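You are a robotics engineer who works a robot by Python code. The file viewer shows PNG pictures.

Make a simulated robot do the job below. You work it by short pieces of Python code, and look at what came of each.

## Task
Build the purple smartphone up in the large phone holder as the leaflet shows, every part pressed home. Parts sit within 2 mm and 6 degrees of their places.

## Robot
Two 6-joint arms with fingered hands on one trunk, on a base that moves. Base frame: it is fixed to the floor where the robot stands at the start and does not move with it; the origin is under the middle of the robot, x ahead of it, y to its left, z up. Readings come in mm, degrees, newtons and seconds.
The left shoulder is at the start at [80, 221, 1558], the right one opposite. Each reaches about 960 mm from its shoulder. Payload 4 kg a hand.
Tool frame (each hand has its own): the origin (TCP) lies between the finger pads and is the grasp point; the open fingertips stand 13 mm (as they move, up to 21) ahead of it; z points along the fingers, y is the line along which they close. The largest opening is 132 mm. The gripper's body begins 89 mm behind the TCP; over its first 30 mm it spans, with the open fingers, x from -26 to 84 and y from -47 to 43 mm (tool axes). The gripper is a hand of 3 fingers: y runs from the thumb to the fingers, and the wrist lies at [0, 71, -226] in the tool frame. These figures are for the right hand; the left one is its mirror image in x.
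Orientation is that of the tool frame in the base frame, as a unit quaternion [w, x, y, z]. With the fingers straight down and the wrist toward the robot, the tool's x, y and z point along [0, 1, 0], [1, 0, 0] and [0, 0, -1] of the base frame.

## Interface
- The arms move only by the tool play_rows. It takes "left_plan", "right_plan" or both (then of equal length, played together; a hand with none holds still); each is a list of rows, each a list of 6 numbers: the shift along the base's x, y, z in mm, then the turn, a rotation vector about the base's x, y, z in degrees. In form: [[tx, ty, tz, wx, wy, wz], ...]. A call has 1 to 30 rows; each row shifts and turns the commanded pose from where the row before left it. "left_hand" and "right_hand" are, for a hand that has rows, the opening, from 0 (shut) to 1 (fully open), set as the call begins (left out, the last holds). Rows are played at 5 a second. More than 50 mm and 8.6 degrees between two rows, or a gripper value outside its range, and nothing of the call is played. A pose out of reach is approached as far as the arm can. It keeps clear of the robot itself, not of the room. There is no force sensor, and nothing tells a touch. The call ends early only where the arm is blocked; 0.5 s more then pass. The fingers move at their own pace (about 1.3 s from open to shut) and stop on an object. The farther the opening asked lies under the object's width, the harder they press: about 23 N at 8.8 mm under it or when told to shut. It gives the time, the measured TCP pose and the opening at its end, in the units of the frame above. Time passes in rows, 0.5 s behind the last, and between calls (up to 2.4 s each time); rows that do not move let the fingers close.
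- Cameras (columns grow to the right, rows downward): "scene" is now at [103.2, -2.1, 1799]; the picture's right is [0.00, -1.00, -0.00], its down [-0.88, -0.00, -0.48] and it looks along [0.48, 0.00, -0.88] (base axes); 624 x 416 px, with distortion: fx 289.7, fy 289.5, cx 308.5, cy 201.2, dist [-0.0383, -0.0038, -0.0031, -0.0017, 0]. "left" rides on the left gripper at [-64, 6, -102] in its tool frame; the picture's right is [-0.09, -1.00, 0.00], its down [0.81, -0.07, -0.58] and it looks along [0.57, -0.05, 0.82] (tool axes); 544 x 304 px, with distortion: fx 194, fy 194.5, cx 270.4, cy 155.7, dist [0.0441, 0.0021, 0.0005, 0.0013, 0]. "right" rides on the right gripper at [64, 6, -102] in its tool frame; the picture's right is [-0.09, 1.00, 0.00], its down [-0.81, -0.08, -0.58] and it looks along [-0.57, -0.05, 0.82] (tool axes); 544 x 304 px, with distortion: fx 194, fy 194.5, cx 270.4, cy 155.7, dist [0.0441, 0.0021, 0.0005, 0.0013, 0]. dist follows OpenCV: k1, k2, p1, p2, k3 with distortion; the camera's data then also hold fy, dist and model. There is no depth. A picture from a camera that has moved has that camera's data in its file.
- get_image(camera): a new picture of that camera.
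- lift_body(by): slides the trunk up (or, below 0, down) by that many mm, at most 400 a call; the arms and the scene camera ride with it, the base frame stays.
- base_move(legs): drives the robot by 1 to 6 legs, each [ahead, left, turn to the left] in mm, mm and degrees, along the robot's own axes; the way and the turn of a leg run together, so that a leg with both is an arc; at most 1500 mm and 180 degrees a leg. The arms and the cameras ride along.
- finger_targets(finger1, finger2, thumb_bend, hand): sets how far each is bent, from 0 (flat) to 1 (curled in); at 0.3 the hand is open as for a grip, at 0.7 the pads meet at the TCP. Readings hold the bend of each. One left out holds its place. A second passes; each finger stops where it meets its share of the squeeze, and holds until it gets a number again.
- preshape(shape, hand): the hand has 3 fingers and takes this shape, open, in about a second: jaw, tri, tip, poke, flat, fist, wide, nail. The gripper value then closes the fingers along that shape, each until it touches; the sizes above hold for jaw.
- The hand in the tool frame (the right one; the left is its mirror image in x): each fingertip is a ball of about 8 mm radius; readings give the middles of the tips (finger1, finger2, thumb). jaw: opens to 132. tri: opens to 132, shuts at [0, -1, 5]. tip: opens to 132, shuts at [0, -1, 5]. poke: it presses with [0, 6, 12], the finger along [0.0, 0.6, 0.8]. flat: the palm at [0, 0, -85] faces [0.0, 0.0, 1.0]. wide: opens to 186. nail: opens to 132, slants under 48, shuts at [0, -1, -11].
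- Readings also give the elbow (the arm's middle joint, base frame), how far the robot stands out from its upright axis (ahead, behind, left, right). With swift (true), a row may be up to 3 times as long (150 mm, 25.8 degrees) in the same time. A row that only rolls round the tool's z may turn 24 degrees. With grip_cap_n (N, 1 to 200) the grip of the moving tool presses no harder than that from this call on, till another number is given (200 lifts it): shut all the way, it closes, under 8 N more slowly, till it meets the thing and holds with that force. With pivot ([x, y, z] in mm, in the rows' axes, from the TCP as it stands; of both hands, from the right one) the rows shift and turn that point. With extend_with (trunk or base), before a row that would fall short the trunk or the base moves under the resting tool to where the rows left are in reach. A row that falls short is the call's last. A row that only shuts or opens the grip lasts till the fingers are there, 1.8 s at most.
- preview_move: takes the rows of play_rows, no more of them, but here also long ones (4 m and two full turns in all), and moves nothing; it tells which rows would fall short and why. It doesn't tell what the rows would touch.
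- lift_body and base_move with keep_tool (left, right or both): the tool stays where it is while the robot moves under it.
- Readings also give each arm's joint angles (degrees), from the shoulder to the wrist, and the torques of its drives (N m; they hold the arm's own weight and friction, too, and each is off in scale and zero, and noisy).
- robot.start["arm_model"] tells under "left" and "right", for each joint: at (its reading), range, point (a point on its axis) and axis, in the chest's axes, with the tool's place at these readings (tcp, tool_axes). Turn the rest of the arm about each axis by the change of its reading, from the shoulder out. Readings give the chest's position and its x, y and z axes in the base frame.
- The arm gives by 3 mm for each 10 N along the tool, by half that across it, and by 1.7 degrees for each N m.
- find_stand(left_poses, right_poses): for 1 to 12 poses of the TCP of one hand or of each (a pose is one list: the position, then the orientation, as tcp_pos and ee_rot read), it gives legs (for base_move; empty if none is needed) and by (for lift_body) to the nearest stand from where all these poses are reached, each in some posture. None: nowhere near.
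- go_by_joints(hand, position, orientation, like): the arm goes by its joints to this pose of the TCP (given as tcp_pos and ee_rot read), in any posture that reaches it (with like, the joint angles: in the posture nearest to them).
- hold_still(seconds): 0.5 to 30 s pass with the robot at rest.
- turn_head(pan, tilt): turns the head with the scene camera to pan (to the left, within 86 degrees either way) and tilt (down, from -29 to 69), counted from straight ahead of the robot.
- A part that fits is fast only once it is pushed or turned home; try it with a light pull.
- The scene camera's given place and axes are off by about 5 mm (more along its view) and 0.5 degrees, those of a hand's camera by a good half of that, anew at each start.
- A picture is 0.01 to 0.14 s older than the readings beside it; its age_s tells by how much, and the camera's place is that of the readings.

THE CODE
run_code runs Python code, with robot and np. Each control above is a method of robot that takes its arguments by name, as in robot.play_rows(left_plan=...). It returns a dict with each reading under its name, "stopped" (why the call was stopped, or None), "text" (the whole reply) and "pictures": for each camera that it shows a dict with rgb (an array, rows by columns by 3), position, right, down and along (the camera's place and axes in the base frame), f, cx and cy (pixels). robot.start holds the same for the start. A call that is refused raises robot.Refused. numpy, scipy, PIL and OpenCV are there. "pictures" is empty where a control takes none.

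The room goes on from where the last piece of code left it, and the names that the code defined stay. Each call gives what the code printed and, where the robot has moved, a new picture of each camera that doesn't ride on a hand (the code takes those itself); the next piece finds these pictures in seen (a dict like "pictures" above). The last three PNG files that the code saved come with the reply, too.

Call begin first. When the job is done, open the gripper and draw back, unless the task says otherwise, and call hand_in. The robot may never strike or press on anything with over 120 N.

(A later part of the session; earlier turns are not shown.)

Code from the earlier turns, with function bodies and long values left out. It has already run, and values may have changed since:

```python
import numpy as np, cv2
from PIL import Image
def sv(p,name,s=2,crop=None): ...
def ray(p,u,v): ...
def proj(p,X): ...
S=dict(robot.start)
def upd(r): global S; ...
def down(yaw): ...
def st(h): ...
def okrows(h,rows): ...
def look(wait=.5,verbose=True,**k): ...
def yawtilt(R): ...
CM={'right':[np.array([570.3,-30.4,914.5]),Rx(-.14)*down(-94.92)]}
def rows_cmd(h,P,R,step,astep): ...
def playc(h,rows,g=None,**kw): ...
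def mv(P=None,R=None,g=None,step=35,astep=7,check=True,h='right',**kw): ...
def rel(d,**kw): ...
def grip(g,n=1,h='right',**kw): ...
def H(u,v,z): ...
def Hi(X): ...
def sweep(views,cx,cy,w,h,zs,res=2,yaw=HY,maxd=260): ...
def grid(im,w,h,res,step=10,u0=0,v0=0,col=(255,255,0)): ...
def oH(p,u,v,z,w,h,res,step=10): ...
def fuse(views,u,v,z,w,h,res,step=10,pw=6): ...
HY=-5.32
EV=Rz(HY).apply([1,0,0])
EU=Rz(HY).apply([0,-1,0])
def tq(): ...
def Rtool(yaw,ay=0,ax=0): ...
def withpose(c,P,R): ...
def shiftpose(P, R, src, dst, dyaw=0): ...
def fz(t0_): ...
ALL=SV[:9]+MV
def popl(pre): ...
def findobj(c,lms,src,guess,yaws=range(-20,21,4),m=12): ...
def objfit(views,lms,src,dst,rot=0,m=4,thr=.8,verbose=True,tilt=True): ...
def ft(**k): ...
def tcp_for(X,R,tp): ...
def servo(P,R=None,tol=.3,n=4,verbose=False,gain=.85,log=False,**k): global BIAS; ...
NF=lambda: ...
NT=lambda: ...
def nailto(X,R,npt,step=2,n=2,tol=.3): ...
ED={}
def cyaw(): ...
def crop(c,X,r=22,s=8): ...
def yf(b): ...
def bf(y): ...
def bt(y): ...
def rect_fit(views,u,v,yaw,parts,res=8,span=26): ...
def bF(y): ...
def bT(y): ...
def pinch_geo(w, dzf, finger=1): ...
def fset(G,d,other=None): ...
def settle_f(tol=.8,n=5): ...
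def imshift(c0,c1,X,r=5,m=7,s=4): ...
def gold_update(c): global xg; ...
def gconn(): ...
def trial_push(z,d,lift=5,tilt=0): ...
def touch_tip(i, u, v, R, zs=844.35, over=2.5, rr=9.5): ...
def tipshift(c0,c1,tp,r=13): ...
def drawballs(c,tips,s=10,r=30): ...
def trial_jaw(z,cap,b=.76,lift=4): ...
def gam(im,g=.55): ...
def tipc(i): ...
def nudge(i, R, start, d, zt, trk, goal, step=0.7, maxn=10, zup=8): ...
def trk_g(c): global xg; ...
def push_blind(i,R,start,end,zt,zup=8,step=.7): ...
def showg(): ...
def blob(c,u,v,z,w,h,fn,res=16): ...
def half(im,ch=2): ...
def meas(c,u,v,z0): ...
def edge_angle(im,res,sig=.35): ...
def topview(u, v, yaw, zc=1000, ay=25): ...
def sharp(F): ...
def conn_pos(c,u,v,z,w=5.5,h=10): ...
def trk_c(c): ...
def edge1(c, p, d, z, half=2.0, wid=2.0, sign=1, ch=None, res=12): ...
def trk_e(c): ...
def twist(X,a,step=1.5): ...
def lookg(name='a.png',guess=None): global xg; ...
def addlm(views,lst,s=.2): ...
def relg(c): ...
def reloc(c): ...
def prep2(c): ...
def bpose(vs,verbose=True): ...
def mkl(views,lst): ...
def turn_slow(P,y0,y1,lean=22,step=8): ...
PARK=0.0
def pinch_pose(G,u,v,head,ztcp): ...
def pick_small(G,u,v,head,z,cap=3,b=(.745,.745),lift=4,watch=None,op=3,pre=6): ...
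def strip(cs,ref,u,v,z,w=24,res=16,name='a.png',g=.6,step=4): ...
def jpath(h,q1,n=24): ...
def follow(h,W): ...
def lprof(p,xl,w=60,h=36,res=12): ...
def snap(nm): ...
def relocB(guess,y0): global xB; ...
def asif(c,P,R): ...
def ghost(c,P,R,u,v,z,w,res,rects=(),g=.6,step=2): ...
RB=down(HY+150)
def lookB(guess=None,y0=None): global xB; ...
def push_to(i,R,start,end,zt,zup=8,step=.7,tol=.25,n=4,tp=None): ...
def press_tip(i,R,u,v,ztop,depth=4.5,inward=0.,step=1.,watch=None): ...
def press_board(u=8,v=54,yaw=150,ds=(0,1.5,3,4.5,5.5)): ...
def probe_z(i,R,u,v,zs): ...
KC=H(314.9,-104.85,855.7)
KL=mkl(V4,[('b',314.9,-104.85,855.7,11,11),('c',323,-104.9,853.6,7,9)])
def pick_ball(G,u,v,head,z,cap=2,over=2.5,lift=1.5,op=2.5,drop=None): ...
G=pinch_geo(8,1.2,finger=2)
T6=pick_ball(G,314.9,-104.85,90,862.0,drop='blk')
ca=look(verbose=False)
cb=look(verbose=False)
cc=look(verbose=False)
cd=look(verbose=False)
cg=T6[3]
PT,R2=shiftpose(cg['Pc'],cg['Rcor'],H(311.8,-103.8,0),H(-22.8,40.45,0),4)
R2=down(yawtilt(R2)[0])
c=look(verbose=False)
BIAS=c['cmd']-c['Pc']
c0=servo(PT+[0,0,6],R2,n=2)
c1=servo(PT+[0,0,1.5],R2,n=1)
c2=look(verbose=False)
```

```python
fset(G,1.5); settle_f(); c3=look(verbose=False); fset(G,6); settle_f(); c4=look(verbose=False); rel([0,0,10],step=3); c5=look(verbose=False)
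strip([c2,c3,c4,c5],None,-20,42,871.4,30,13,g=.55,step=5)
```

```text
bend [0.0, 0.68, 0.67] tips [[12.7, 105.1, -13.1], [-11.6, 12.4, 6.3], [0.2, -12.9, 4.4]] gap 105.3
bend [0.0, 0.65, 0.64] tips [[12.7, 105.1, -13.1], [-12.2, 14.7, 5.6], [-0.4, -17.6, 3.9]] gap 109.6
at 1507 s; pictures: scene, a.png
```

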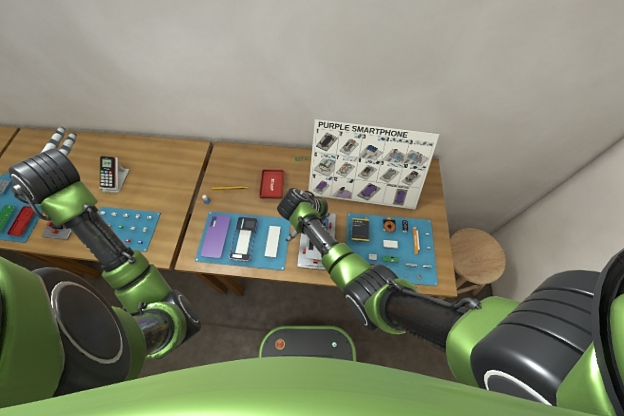

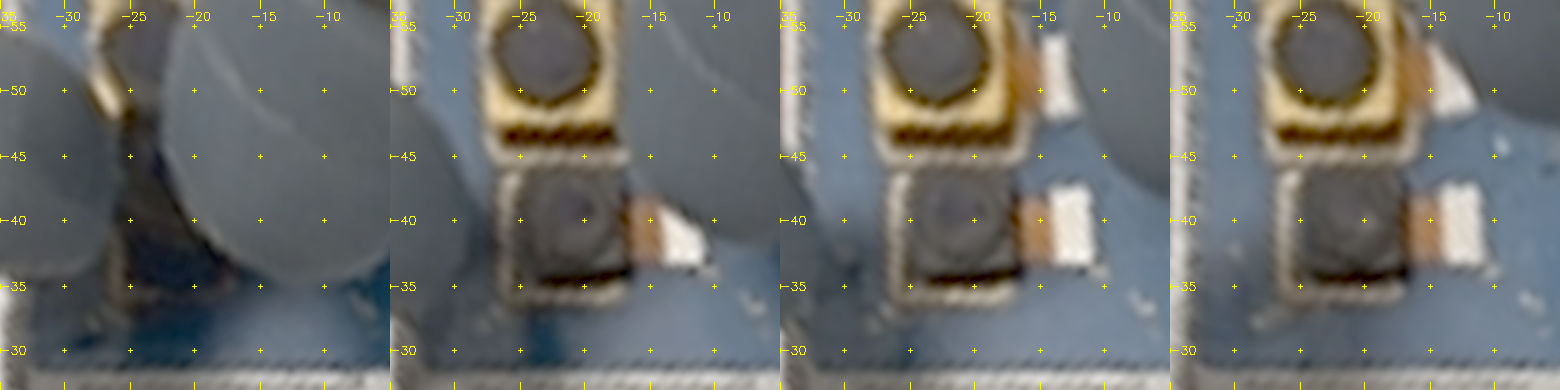

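```python
def fitpart(views,L,C,guess,y0,ztop,span=9,m=4):
    P_,y_=findobj(views[0],L,C,guess,np.arange(y0-span,y0+span+1,3),m); x=objfit(views,L,C,P_,y_,thr=.5,tilt=False)
    if x is None: return None
    if len(views)==1:
        c=views[0]; o,d=ray(c,*proj(c,x[:3])[0]); x[:3]=o+d*(ztop-o[2])/d[2]; print('  at',Hi(x[:3]).round(2))
    return x
playc('right',[[0.]*6],grip_cap_n=200); rel([0,0,6]); ft(finger1=0,finger2=0,thumb_bend=.55); settle_f(); V5=[]
for y in (120,150): mv(H(-30,45,896)+BIAS,HY+y); V5.append(look(verbose=False))
xK=fitpart(V5,KL,KC,H(-21.3,40.4,871.4),3,871.4)
Image.fromarray(np.hstack([ghost(c,c['Pc'],c['Rcor'],-19,41,z,22,24,[(-22.8,40.45,8,8),(-14.7,40.45,3,6)],g=.55) for c,z in ((V5[0],871.4),(V5[1],871.4),(V5[1],869.3))])).save('a.png')
```

```text
bend [0.0, 0.28, 0.55] tips [[12.5, 103.8, -12.9], [-12.3, 77.3, 1.2], [0.2, -34.2, 3.5]] gap 124.3
findobj 0.85 3 [-21.3  40.4 871.4]
objfit n 4 centre [-21.32  41.27 870.  ] rot(u,v,z) [-0.   -0.   -0.76] rms 0.17
at 1514 s; pictures: scene, a.png
```

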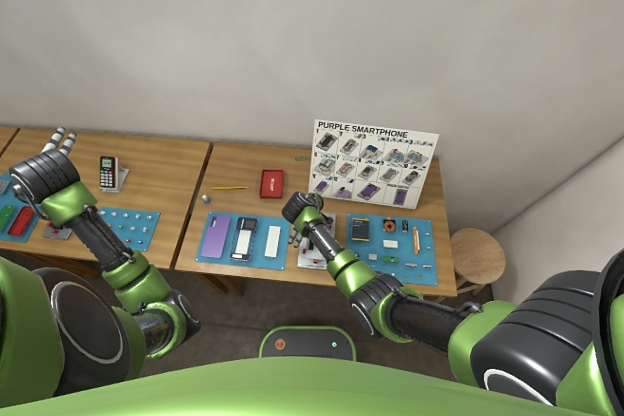

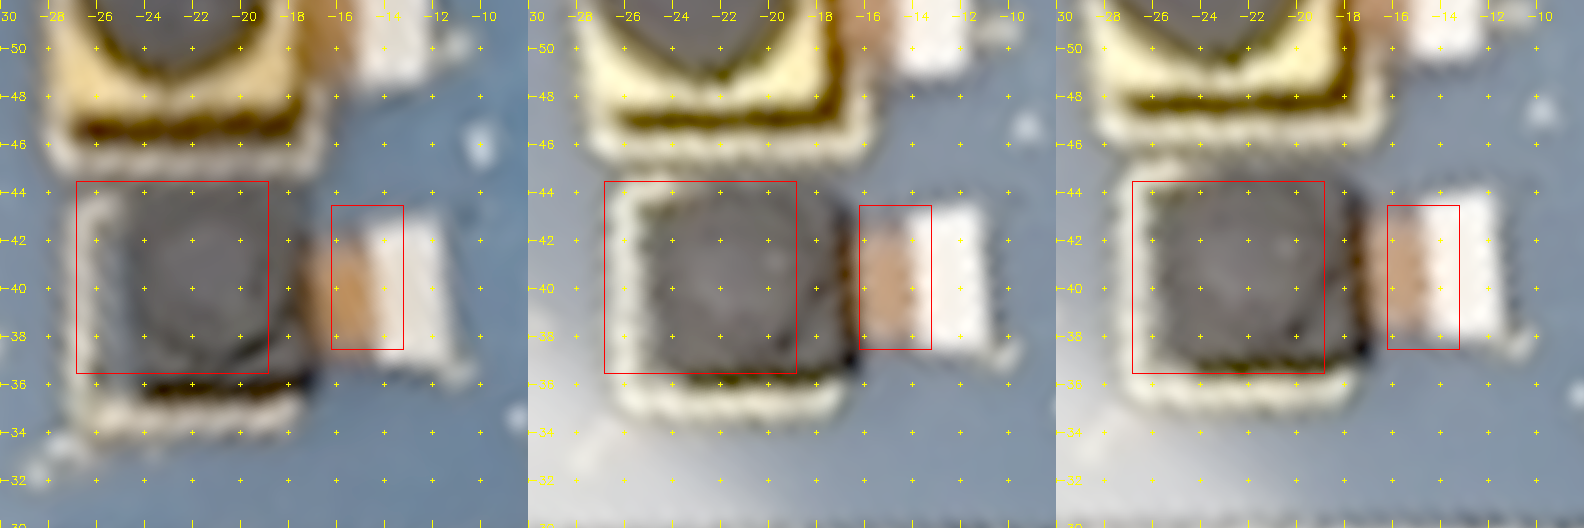

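```python
def press_tip(i,R,u,v,ztop,depth=3,inward=0.,step=.7,watch=None,done=None,d0=-.4):
    playc('right',[[0.]*6],grip_cap_n=200)
    tp=tipc(i); tp[2]=14.; tp[1]-=inward*(1 if i<2 else -1); y0=tipc(i)[1]
    P=tcp_for(H(u,v,ztop),R,tp); mv(P+BIAS+[0,0,7],R); mv(P+BIAS+[0,0,2],R,step=3,check=False); c=servo(P+[0,0,2],R,n=2); t0_=tq(); out=[c]; b=.5*(CM['right'][0]-c['Pc'])+.5*BIAS
    if watch: print('  before',watch(c))
    for d in np.arange(d0,depth+.1,step):
        mv(P+b-[0,0,d],step=1.3,check=False); c=look(verbose=False,wait=0,sp=2.5); out.append(c); e=Hi(c['Pc'])-Hi(P); w=None if watch is None else watch(c)
        print(' d %.1f'%d,e.round(2),c['nfid'],'F',round(fz(t0_),1),S['right_fingertips'][i],w)
        if done is not None and done(w): print('snapped'); break
        if abs(S['right_fingertips'][i][1]-y0)>2.5 or np.hypot(*e[:2])>2.: print('slip'); break
    mv(P+b+[0,0,10],step=4,check=False); return out
mv(CM['right'][0]+[0,0,6]); ft(finger1=.67,finger2=0,thumb_bend=.3); settle_f(); settle_f(); print(S['right_fingertips'])
o=press_tip(0,RB,-21.8,40.6,871.5,3,watch=lambda c:round(edge1(c,(-12.4,41),(1,0),869.3,half=2.2,sign=-1)[0],2),done=lambda w:w<-12.6)
ft(finger1=0,finger2=0,thumb_bend=.55); settle_f(); c=lookB(); relg(c); bpose([c])
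Image.fromarray(np.hstack([ghost(c,c['Pc'],c['Rcor'],-19,41,z,22,24,[(-22.8,40.45,8,8),(-14.7,40.45,3,6)],g=.55) for z in (871.4,869.3)])).save('b.png')
```

```text
bend [0.45, 0.0, 0.31] tips [[12.3, 45.5, 13.4], [-12.3, 103.6, -13.5], [-0.2, -73.1, 4.7]] gap 104.6
[[11.1, 13.1, 5.2], [-12.3, 103.6, -13.5], [0.4, -74.6, 3.7]]
servo [-25.62, 58.12, 886.98] [149.95, 0.13, -0.33] err [-0.17  0.04  0.52] n 16 bias [1.2 1.6 3.7]
  before -11.43
 d -0.4 [0.1  0.08 0.97] 16 F -1.3 [11.1, 13.1, 5.2] -11.43
 d 0.3 [0.07 0.19 0.78] 17 F -0.6 [11.1, 13.1, 5.2] -11.35
 d 1.0 [-0.59  0.2   0.3 ] 17 F 0.8 [11.1, 13.1, 5.2] -12.27
 d 1.7 [-0.92  0.35  0.82] 17 F 3.8 [11.8, 13.4, 7.3] -12.85
snapped
bend [0.31, 0.0, 0.55] tips [[12.2, 72.9, 2.5], [-12.3, 103.6, -13.5], [0.5, -33.9, 4.1]] gap 92.8
findobj 0.86 -112.1250567344482 [-22.8  66.9 872.8]
big at [-22.79  66.93 872.7 ] 5.1
body [-22.96  52.56] conn [-14.06  52.79] yaw 2.6 15
objfit n 5 centre [  0.14  54.79 867.71] rot(u,v,z) [ 0.   -0.    0.09] rms 0.06
at 1531 s; pictures: scene, a.png, b.png
```

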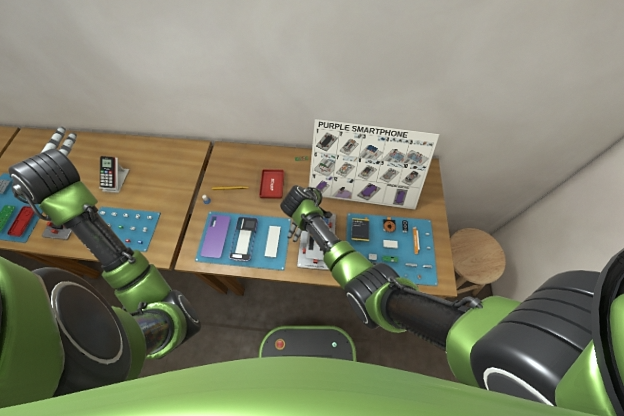

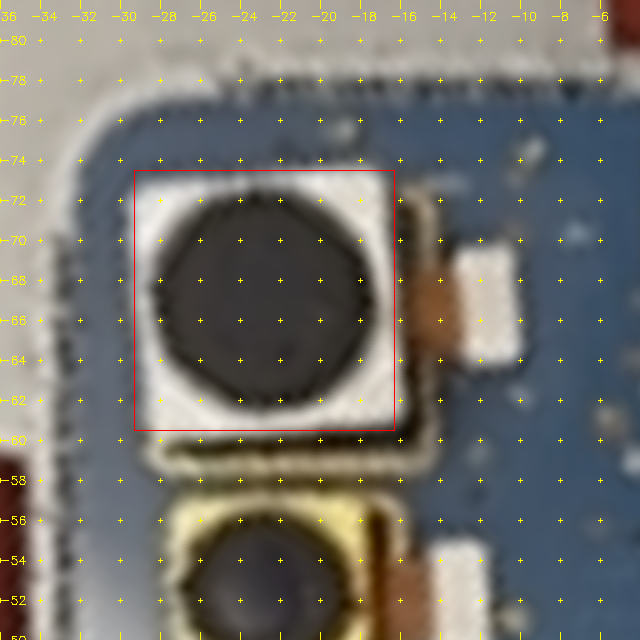

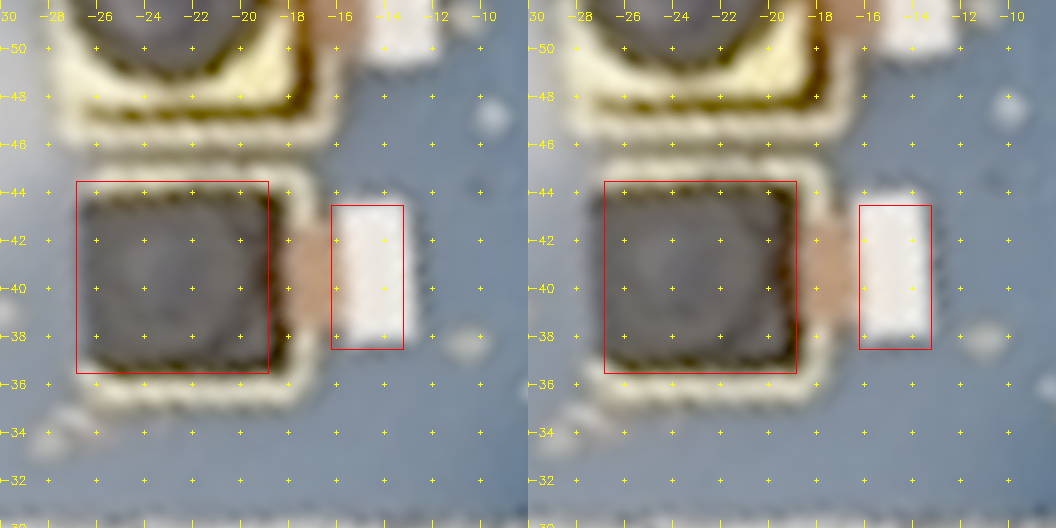

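```python
mv(H(-30,60,905)); G=pinch_geo(20,1.2); print(G); fset(G,5,PARK)
mv(H(195,-48,900),HY+150,step=35); settle_f(); V4=[]
for u,v,z,y in [(195,-48,882,130),(195,-48,880,161)]:
    mv(H(u,v,z),HY+y); V4.append(look(verbose=False)); print(V4[-1]['nfid'],(V4[-1]['cmd']-V4[-1]['Pc']).round(2))
BIAS=V4[-1]['cmd']-V4[-1]['Pc']; VB=V4+ALL; st('right')
print('top',sweep(VB,*H(200,-50,0)[:2],20,14,np.arange(852,857,.2),res=4))
Image.fromarray(grid(gam(fuse(VB,200,-50,854.2,40,30,24,0),1.),40,30,24,2,200,-50)).save('a.png'); sv(V4[-1],'b.png',2)
```

```text
{'skew': np.float64(19.119688016200477), 'yF': np.float64(16.807729705546283), 'yT': np.float64(-17.807729705546283), 'cen': array([ 6.13388004, -0.11380675]), 'f': 1}
bend [0.46, 0.0, 0.61] tips [[12.3, 46.5, 12.1], [-12.3, 103.6, -13.5], [0.0, -24.1, 3.8]] gap 56.2
16 [-0.26  2.63  3.26]
10 [1.08 1.22 3.56]
right t 1540.5 [ 552.8 -227.1  877.4] rv [ -0.7  -1.8 157.1] gap 33.5 J [-3.4, -15.3, 0.0, 92.8, -23.5, -42.3, -140.7] chestz 1584.7
top (np.float64(854.2000000000005), 12, 0.95)
at 1540 s; pictures: scene, a.png, b.png
```

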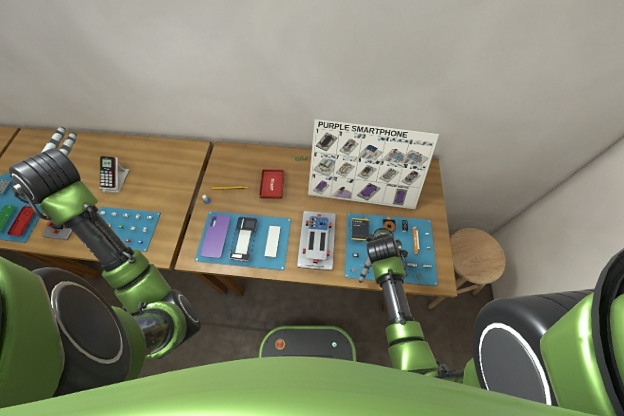

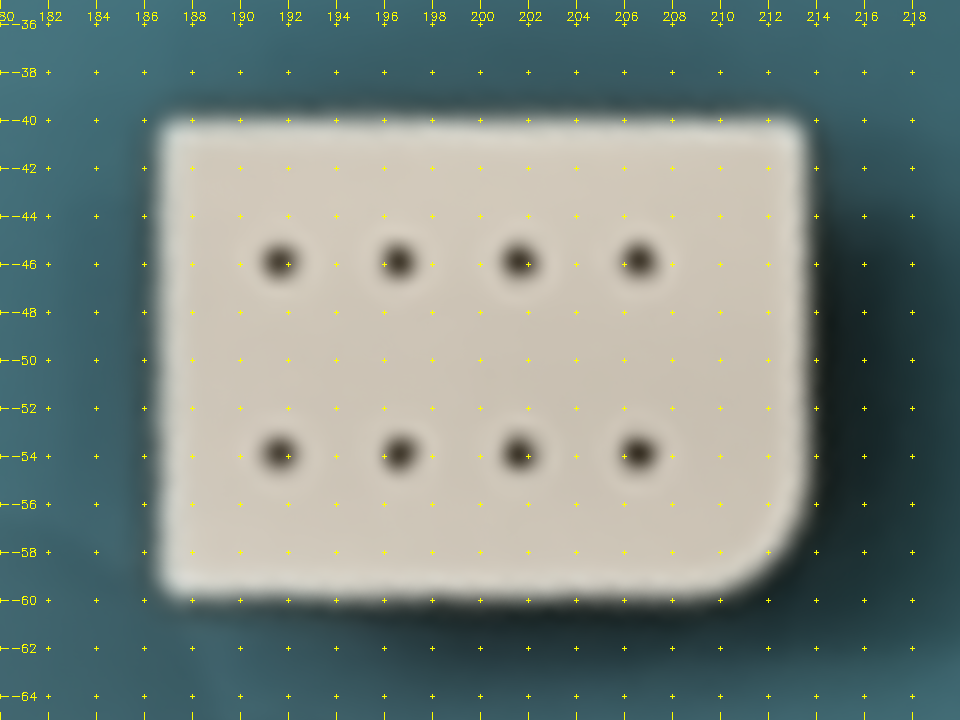

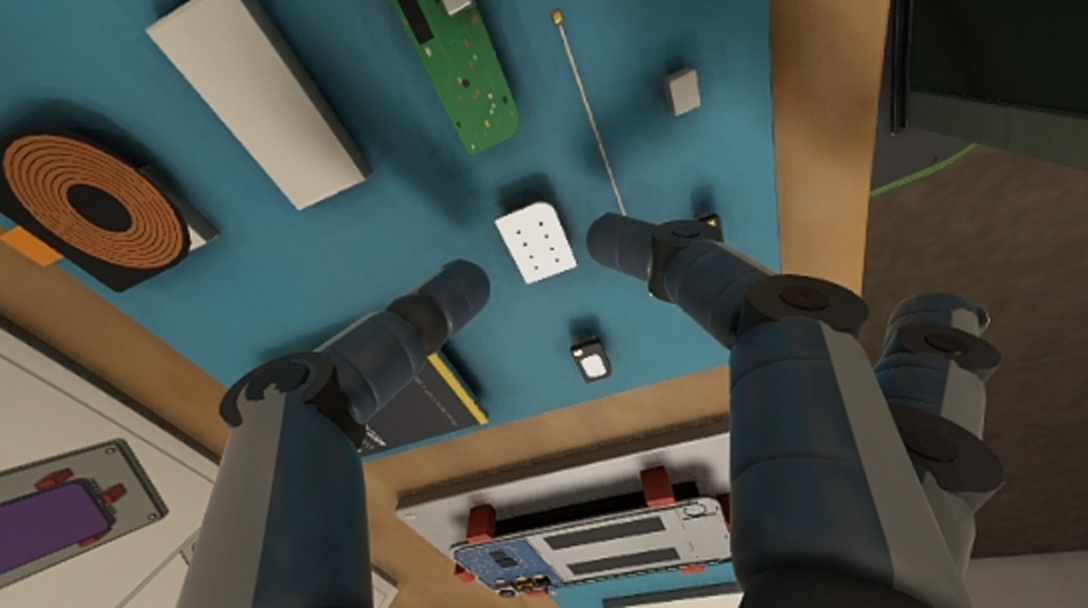

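```python
SC_=H(200.1,-49.9,854.2); SL=mkl(V4,[('a',194,-50,854.2,9,13),('b',204.2,-50,854.2,9,13),('r',212,-56.5,854.2,8,10)])
def pick_ball(G,u,v,head,z,cap=3,over=2.5,lift=1.5,op=3,drop=None,wait=2.5):
    playc('right',[[0.]*6],grip_cap_n=30); fset(G,op,PARK)
    P,R=pinch_pose(G,u,v,head,z); mv(P+BIAS+[0,0,14],R); settle_f(); servo(P+[0,0,14],R,n=1); mv(P+BIAS+[0,0,3],R,step=3,check=False); servo(P+[0,0,3],R,n=1)
    mv(P+BIAS,R,step=1.5,check=False); ca=servo(P,R,n=2,tol=.3)
    if drop: popl(drop)
    playc('right',[[0.]*6],grip_cap_n=cap); fset(G,-over,PARK); upd(robot.hold_still(seconds=wait)); settle_f(); cb=look(verbose=False,wait=0); t1=S['right_fingertips']
    rel([0,0,lift],step=1,check=False); cd=look(verbose=False); upd(robot.hold_still(seconds=2)); ce=look(verbose=False,wait=0)
    print('P',Hi(P).round(2),[Hi(c['Pc']).round(2).tolist() for c in (ca,cb,cd,ce)],t1,S['right_fingertips'])
    return [ca,cb,cd,ce]
G=pinch_geo(20,.8)
T7=pick_ball(G,200.0,-49.9,180,860.1,drop='shield')
for c in T7: objfit([withpose(c,T7[1]['Pc'],T7[1]['Rcor']) if c is not T7[0] else c],SL,SC_,SC_,0,thr=.6)
strip(T7,T7[1],200,-50,854.2,36,11,g=.9)
```

```text
bend [0.62, 0.0, 0.62] tips [[12.0, 21.4, 6.2], [-12.3, 103.6, -13.5], [0.4, -22.4, 3.8]] gap 30.2
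servo [194.15, -47.32, 874.06] [161.35, 0.23, -0.28] err [-0.67  0.05  0.04] n 12 bias [0.8 1.7 3.7]
servo [194.27, -47.56, 863.02] [161.13, 0.23, -0.11] err [-0.42  0.14  0.08] n 9 bias [0.7 1.  3.7]
servo [193.97, -48.17, 859.84] [161.2, 0.25, -0.12] err [ 0.17 -0.21  0.26] n 10 bias [1.2 1.2 4.1]
bend [0.64, 0.0, 0.64] tips [[12.3, 18.6, 4.6], [-12.3, 103.6, -13.5], [-0.2, -19.6, 4.0]] gap 22.9
P [194.17 -47.99 860.1 ] [[193.97, -48.17, 859.84], [193.88, -48.1, 860.05], [193.37, -48.23, 861.84], [193.4, -48.23, 861.79]] [[11.8, 15.9, 6.3], [-12.3, 103.6, -13.5], [0.1, -14.7, 4.1]] [[11.8, 15.9, 6.3], [-12.3, 103.6, -13.5], [0.1, -14.7, 4.1]]
objfit n 3 centre [199.8  -49.82 853.61] rot(u,v,z) [-0.52  0.44  0.1 ] rms 0.04
objfit n 3 centre [199.74 -50.27 853.86] rot(u,v,z) [-0.18  0.56  1.72] rms 0.04
objfit n 3 centre [199.66 -50.21 853.08] rot(u,v,z) [-0.65  0.21  2.17] rms 0.05
objfit n 3 centre [199.66 -50.21 853.08] rot(u,v,z) [-0.64  0.21  2.18] rms 0.05
at 1558 s; pictures: scene, a.png
```

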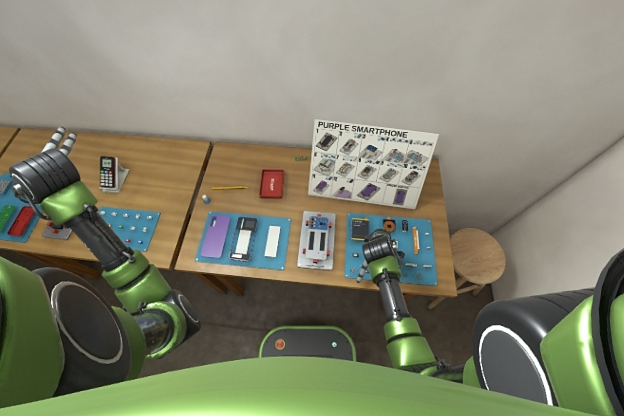

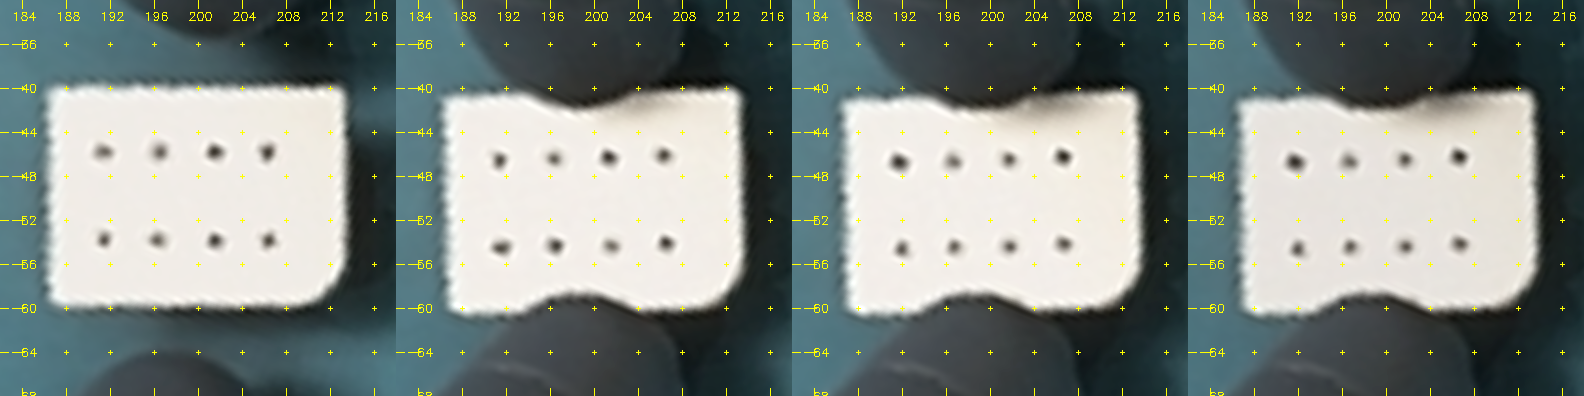

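```python
def inhand_pose(c,cg,L,C,y0=0,guess=None):
    return objfit([withpose(c,cg['Pc'],cg['Rcor'])],L,C,C if guess is None else guess,y0,thr=.6)
def place_pose(cg,x,u,v,yaw,z):
    PT,R2=shiftpose(cg['Pc'],cg['Rcor'],np.r_[x[:2],0],H(u,v,0),yaw-x[5]); PT[2]=z; return PT,down(yawtilt(R2)[0])
def carry(PT,R2,zc=905,step=15):
    global BIAS
    mv(np.r_[CM['right'][0][:2],zc],step=8); mv(np.r_[PT[:2],zc],R2,step=step,astep=3); c=look(verbose=False); BIAS=c['cmd']-c['Pc']; return c
cg=T7[1]; xs=inhand_pose(T7[3],cg,SL,SC_); PT,R2=place_pose(cg,xs,14.7,52.5,0,883); print(Hi(PT),yawtilt(R2)-[HY,0,0])
BDo=popl('bdChip'); BDo.update(popl('bdShR'))
c=carry(PT,R2); xs=inhand_pose(c,cg,SL,SC_); PT,R2=place_pose(cg,xs,14.7,52.5,0,883)
mv(PT+BIAS+[0,0,4],R2,step=4); c0=servo(PT+[0,0,4],R2,n=1); mv(PT+BIAS+[0,0,.5],R2,step=2,check=False); c1=servo(PT,R2,n=2,tol=.35)
objfit([c1],SL,SC_,H(14.7,52.5,876.5),0,thr=.6)
playc('right',[[0.]*6],grip_cap_n=30); fset(G,2.5); c2=look(verbose=False); rel([0,0,10],step=4); c3=look(verbose=False)
xS=fitpart([c2,c3],SL,SC_,H(14.7,52.5,869.9),0,869.9)
Image.fromarray(np.hstack([ghost(c,c['Pc'],c['Rcor'],14,52,z,40,13,[(14.7,52.5,27,20)],g=.9,step=5) for c,z in ((c1,876.5),(c2,869.9),(c3,869.9))])).save('a.png')
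```

```text
objfit n 3 centre [199.66 -50.21 853.08] rot(u,v,z) [-0.64  0.21  2.18] rms 0.05
[  9.00176323  54.82728912 883.        ] [159.01614553   0.           0.        ]
no match
Traceback (most recent call last):
  File "code190", line 11, in <module>
    c=carry(PT,R2); xs=inhand_pose(c,cg,SL,SC_); PT,R2=place_pose(cg,xs,14.7,52.5,0,883)
                                                       ~~~~~~~~~~^^^^^^^^^^^^^^^^^^^^^^^
  File "code190", line 5, in place_pose
    PT,R2=shiftpose(cg['Pc'],cg['Rcor'],np.r_[x[:2],0],H(u,v,0),yaw-x[5]); PT[2]=z; return PT,down(yawtilt(R2)[0])
                                              ~^^^^
TypeError: 'NoneType' object is not subscriptable
at 1564 s; pictures: scene
```

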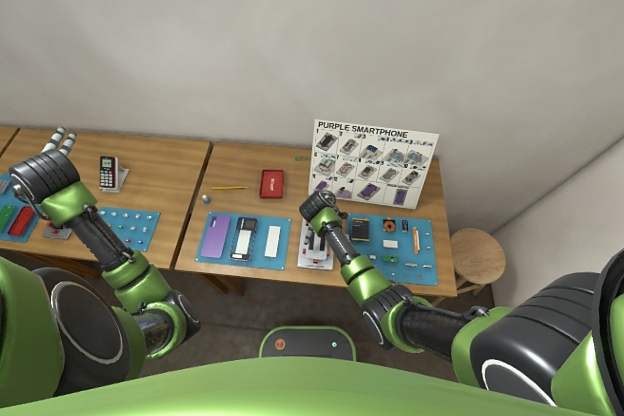

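```python
sv(c,'a.png',2); print(S['right_fingertips']); Image.fromarray(gam(crop(c,c['Pc']+c['Rcor'].apply([6,0,6]),30,10),.8)).save('b.png')
```

```text
[[11.9, 14.6, 5.1], [-12.3, 103.6, -13.5], [0.1, -14.7, 4.1]]
at 1564 s; pictures: a.png, b.png
```

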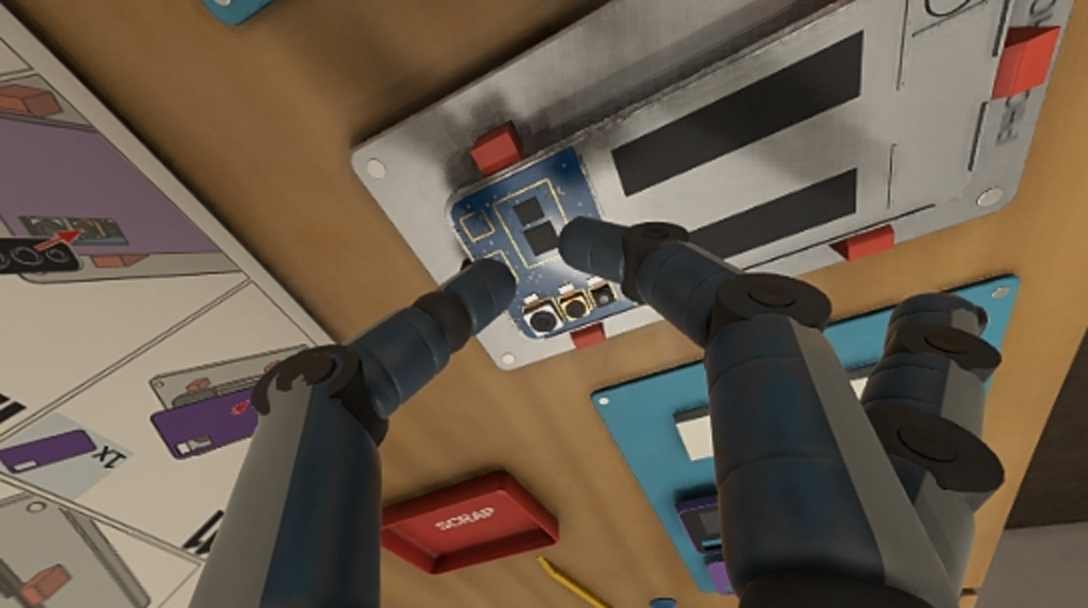

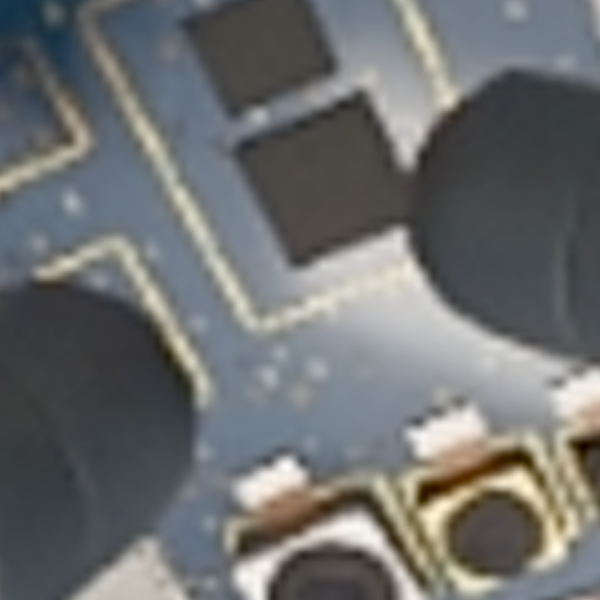

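```python
sv(seen['scene'],'a.png',5,(280,190,460,300))
mv(H(100,0,930),HY+150); c1=look(verbose=False); mv(H(190,-50,930),HY+150); c2=look(verbose=False); sv(c1,'b.png',2); sv(c2,'c.png',2)
```

```text
at 1567 s; pictures: scene, a.png, b.png, c.png
```

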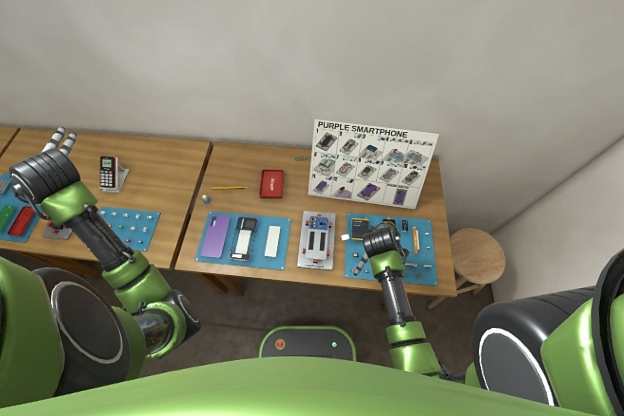

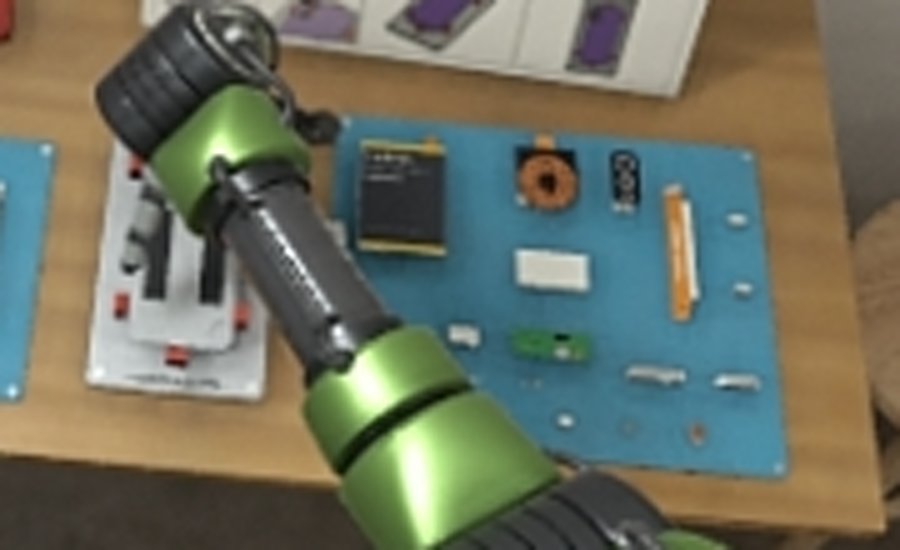

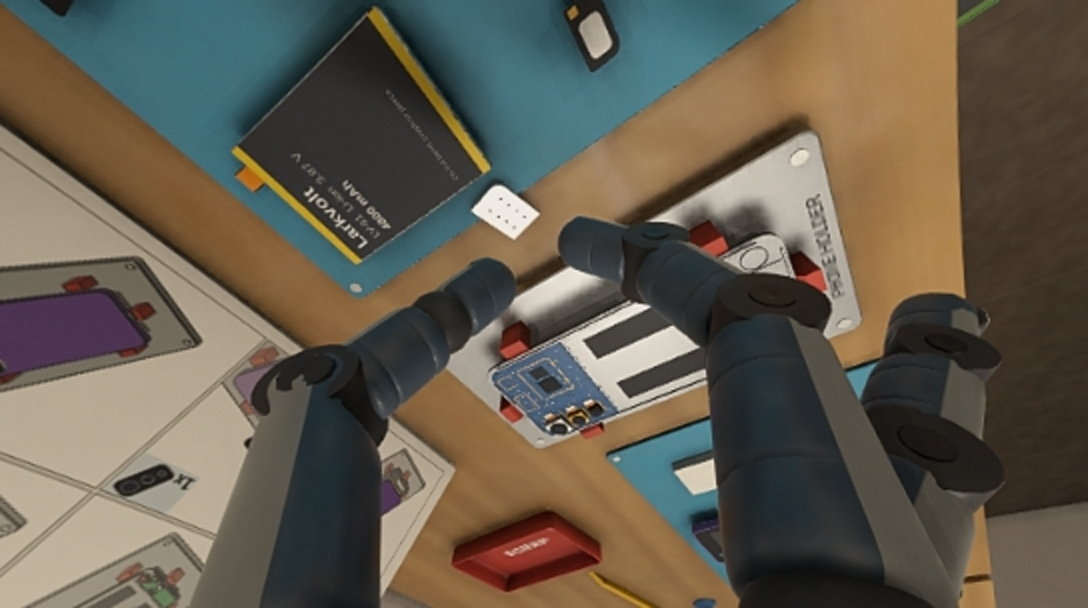

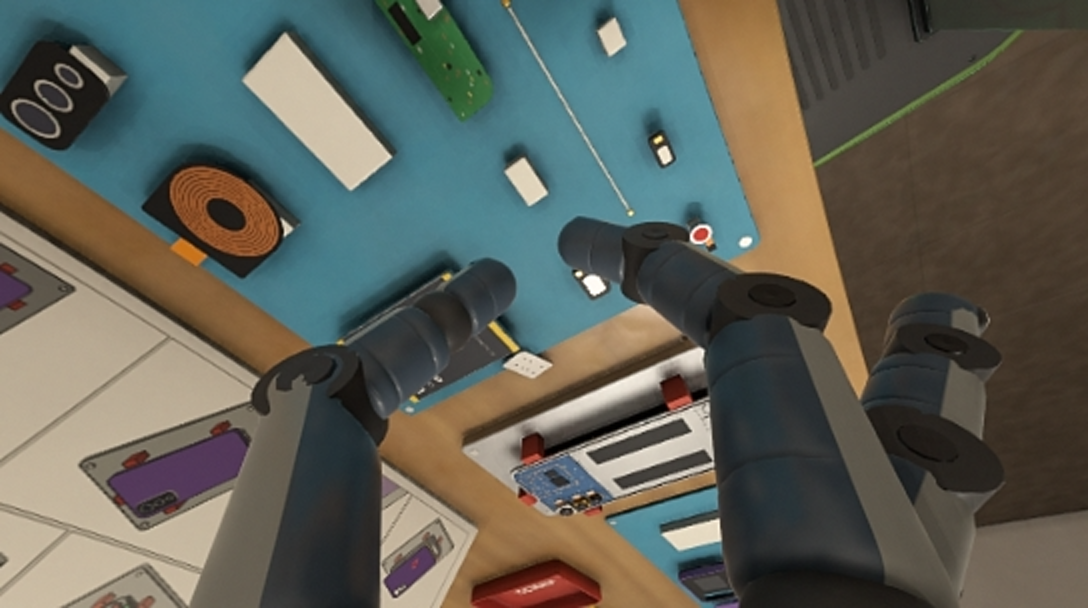

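```python
V5=[c1]
for u,v,z,y in [(100,12,890,150),(105,5,890,120),(105,5,890,90)]:
    mv(H(u,v,z),HY+y); V5.append(look(verbose=False)); print(V5[-1]['nfid'],(V5[-1]['cmd']-V5[-1]['Pc']).round(2))
P_,y_=findobj(V5[1],SL,SC_,H(108,12,846.2),range(0,41,3),14); xS=objfit(V5,SL,SC_,P_,y_,thr=.6)
Image.fromarray(grid(gam(fuse(V5[1:],108,10,846.2,70,60,14,0),.9),70,60,14,5,108,10)).save('a.png')
print({k:(np.round(Hi(E['A']),1).tolist() if 'A' in E else list(E)) for k,E in list(ED.items()) if k.startswith('matRL')}); 
```

```text
15 [1.73 0.38 3.29]
17 [0.18 1.72 2.94]
13 [1.14 1.75 3.75]
findobj 0.84 15 [102.7  17.3 846.2]
objfit n 10 centre [101.75  17.9  845.45] rot(u,v,z) [ -1.54 -12.45  13.73] rms 0.06
{'matRL': [105.2, -119.8, 843.7]}
at 1574 s; pictures: scene, a.png
```

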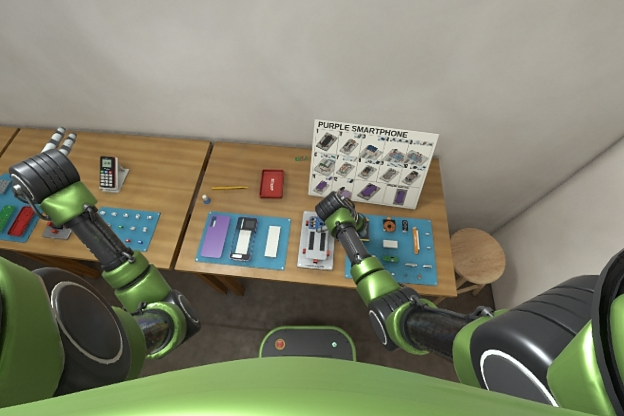

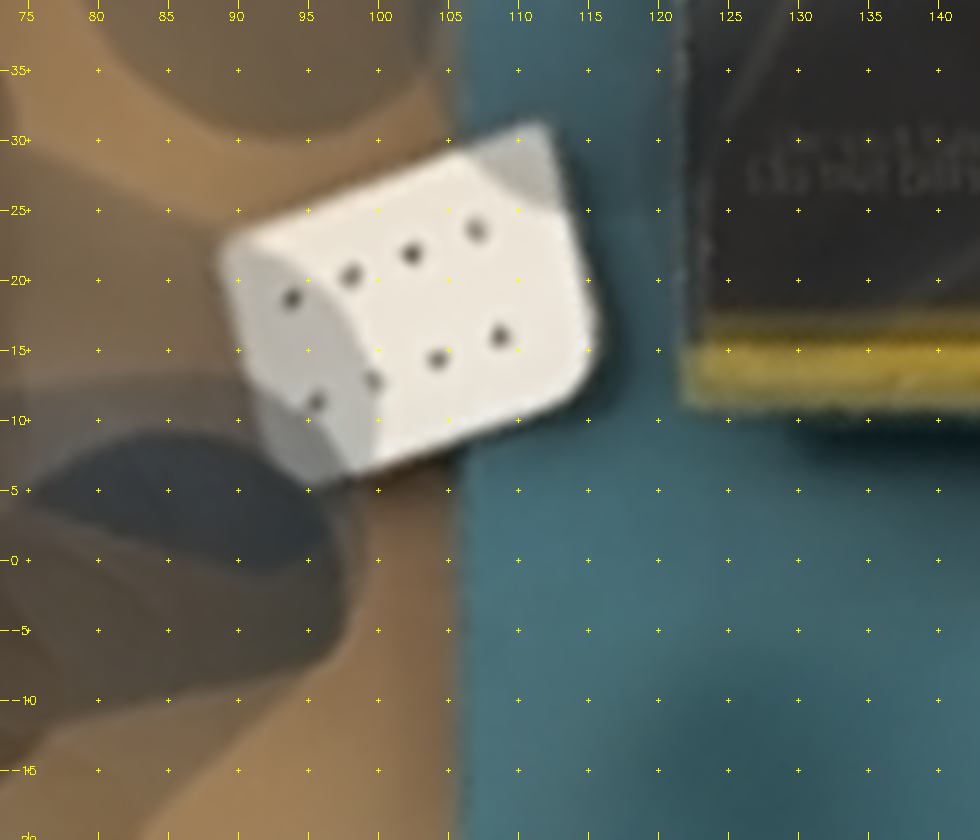

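```python
def trkS(c,guess=None):
    global xS
    g=xS[:3] if guess is None else guess
    P_,y_=findobj(c,SL,SC_,g,np.arange(xS[5]-15,xS[5]+16,3),8); x=objfit([c],SL,SC_,P_,np.r_[xS[3:5],y_],thr=.6)
    if x is not None: xS=x
    return x
mv(H(100,15,900),HY+160); upd(robot.preshape(shape='nail',hand='right')); grip(30/132,3,grip_cap_n=200); settle_f(); print(S['right_fingertips'])
RN=Rtool(HY+165,0,-6); print([RN.apply(t).round(1) for t in S['right_fingertips']])
BIAS=np.array([1.5,1,3.3]); tp=NT()
c=nailto(H(105,36,852),RN,tp,step=8,n=1); c=nailto(H(105,35,845.0),RN,tp,n=2); trkS(c)
for k in range(3):
    mv(CM['right'][0]-EV*8,step=2,check=False); c=look(verbose=False); print('nail',Hi(c['Pc']+c['Rcor'].apply(tp)).round(1)); trkS(c,xS[:3]-EV*(3 if k==0 else 7))
sv(c,'a.png',2)
```

```text
[[11.8, 23.6, -10.7], [-11.1, 22.7, -10.7], [-0.5, -23.9, -11.7]]
[array([-25.1,  -3.3,  13.1]), array([-16.3,  17.9,  13. ]), array([23.6, -8.2,  9.1])]
servo [99.44, 14.43, 852.37] [165.32, 2.55, 5.34] err [-0.13  0.27 -0.02] n 15 bias [2.  1.7 3.6]
servo [99.1, 13.95, 845.18] [165.23, 2.39, 5.48] err [-0.68 -0.01  0.17] n 14 bias [1.7 1.6 3.6]
findobj 0.79 13.732664125066911 [106.7  18.8 845.5]
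objfit n 1 centre [105.99  19.06 845.61] rot(u,v,z) [ -1.55 -12.43  13.58] rms 0.0
nail [104.4  27.4 844.6]
findobj 0.85 7.577357843069096 [105.7  16.3 845.6]
objfit n 1 centre [105.05  16.53 845.77] rot(u,v,z) [ -1.55 -12.41   7.43] rms 0.0
nail [104.6  19.4 844.8]
findobj 0.8 -4.566262160820143 [104.2   8.8 845.8]
objfit n 1 centre [103.54   9.12 845.95] rot(u,v,z) [ -1.54 -12.39  -4.66] rms 0.0
nail [104.1  11.8 844.6]
findobj 0.47 -13.661057948169322 [ 98.4   2.3 845.9]
objfit n 1 centre [ 98.42   3.14 846.  ] rot(u,v,z) [ -1.56 -12.4  -13.1 ] rms 0.0
at 1593 s; pictures: scene, a.png
```

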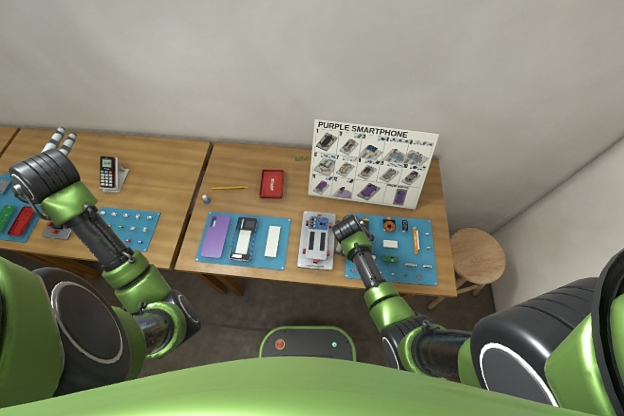

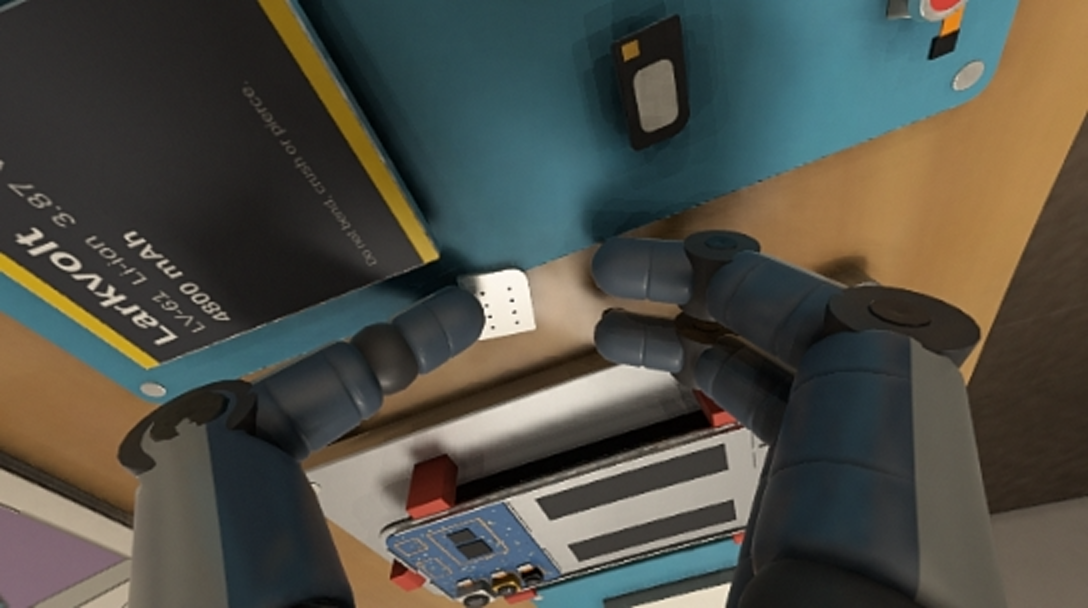

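```python
mv(CM['right'][0]+EV*3,check=False); rel([0,0,15],step=5); V5=[]
for u,v,z,y in [(92,2,870,165),(95,-5,872,130)]:
    mv(H(u,v,z),HY+y); V5.append(look(verbose=False))
P_,y_=findobj(V5[0],SL,SC_,H(98,3,845),range(-30,1,3),8); xS=objfit(V5,SL,SC_,P_,np.r_[xS[3:5],y_],thr=.6)
Image.fromarray(grid(gam(fuse(V5,92,0,845,70,50,14,0),.9),70,50,14,5,92,0)).save('a.png')
print({k:(Hi(E['A']).round(1).tolist(),Hi(E['B']).round(1).tolist()) for k,E in ED.items() if k in('plateR','matRL')}); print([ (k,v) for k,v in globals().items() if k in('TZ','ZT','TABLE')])
```

```text
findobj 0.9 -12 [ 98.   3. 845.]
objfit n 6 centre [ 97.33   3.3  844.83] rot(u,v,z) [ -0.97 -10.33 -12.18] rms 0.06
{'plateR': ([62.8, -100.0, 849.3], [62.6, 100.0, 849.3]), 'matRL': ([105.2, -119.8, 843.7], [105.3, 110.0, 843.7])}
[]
at 1598 s; pictures: scene, a.png
```

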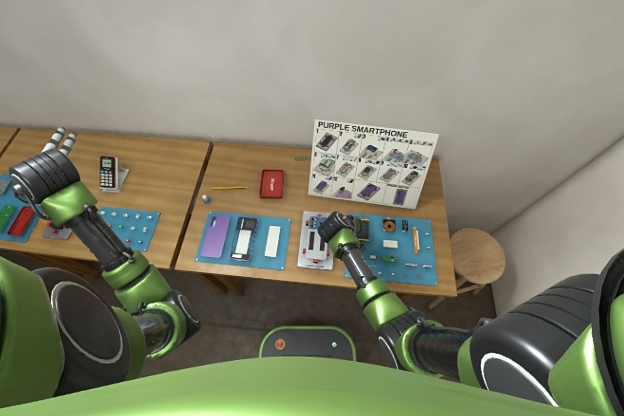

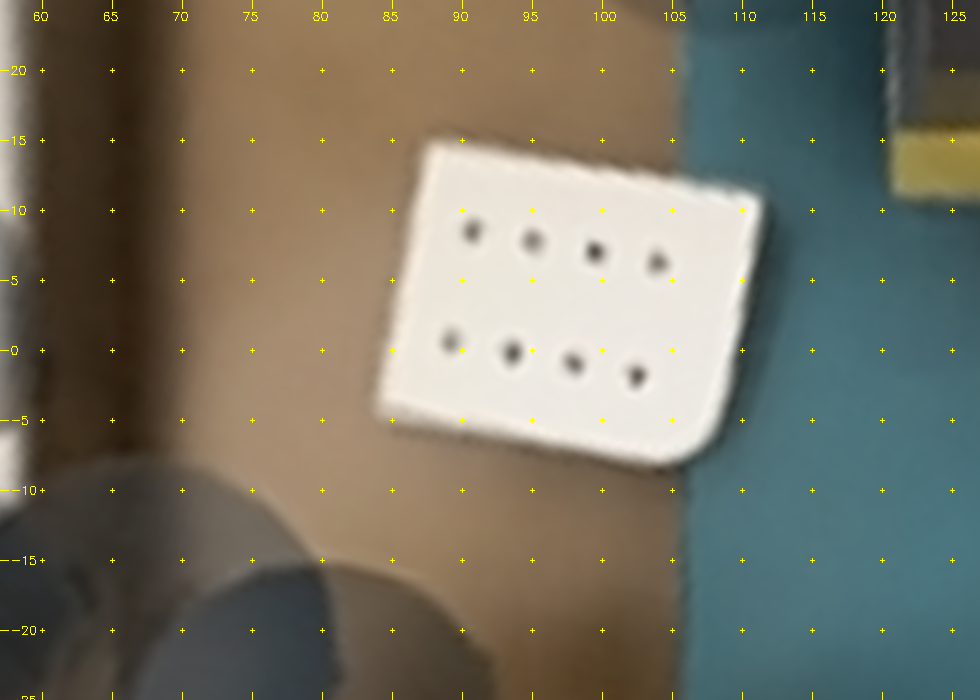

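```python
mv(H(100,0,885),HY+100); grip(14/132,3); RN=Rtool(HY+72,0,-13); print(okrows('right',rows_cmd('right',H(100,4,875),RN,30,8))[0])
mv(H(100,4,875),RN); settle_f(); tp=NT(); tp[1]+=1; c=look(verbose=False); BIAS=c['cmd']-c['Pc']
print([Hi(tcp_for(H(103,0,844.8),RN,tp)+RN.apply(t)).round(1) for t in S['right_fingertips']])
c=nailto(H(114,-.5,851),RN,tp,step=6,n=1); c=nailto(H(113.5,-.5,844.9),RN,tp,n=2)
for k in range(3):
    mv(CM['right'][0]-EU*3.7,step=1.3,check=False); c=look(verbose=False); print('nail',Hi(c['Pc']+c['Rcor'].apply(tp)).round(1))
rel([0,0,22],step=5); V5=[look(verbose=False)]; mv(H(85,2,880),HY+120); grip(40/132,2); V5.append(look(verbose=False))
P_,y_=findobj(V5[1],SL,SC_,H(90,3,842.3),range(-30,10,3),8); xS=objfit(V5[1:],SL,SC_,P_,y_,thr=.6)
Image.fromarray(grid(gam(oH(V5[1],88,0,842.3,70,50,14,0),.9),70,50,14,5,88,0)).save('a.png')
```

```text
True
[array([ 75. ,  -3.3, 859.8]), array([ 83.5,  19.2, 860.1]), array([107.7,  -0.4, 853.4])]
servo [100.93, 3.7, 851.83] [71.99, 11.8, -5.08] err [-0.13 -0.4   0.19] n 12 bias [1.1 1.4 3.7]
servo [100.78, 3.38, 846.09] [72.15, 11.7, -5.32] err [ 0.22 -0.08 -0.17] n 12 bias [1.2 1.2 3.9]
nail [110.1  -0.1 845.1]
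nail [106.7  -0.7 844.9]
nail [103.1  -0.6 845.1]
findobj 0.93 -18 [ 90.9   5.9 842.3]
objfit n 3 centre [ 90.6    6.86 841.17] rot(u,v,z) [ -0.28  -3.13 -16.13] rms 0.09
at 1619 s; pictures: scene, a.png
```

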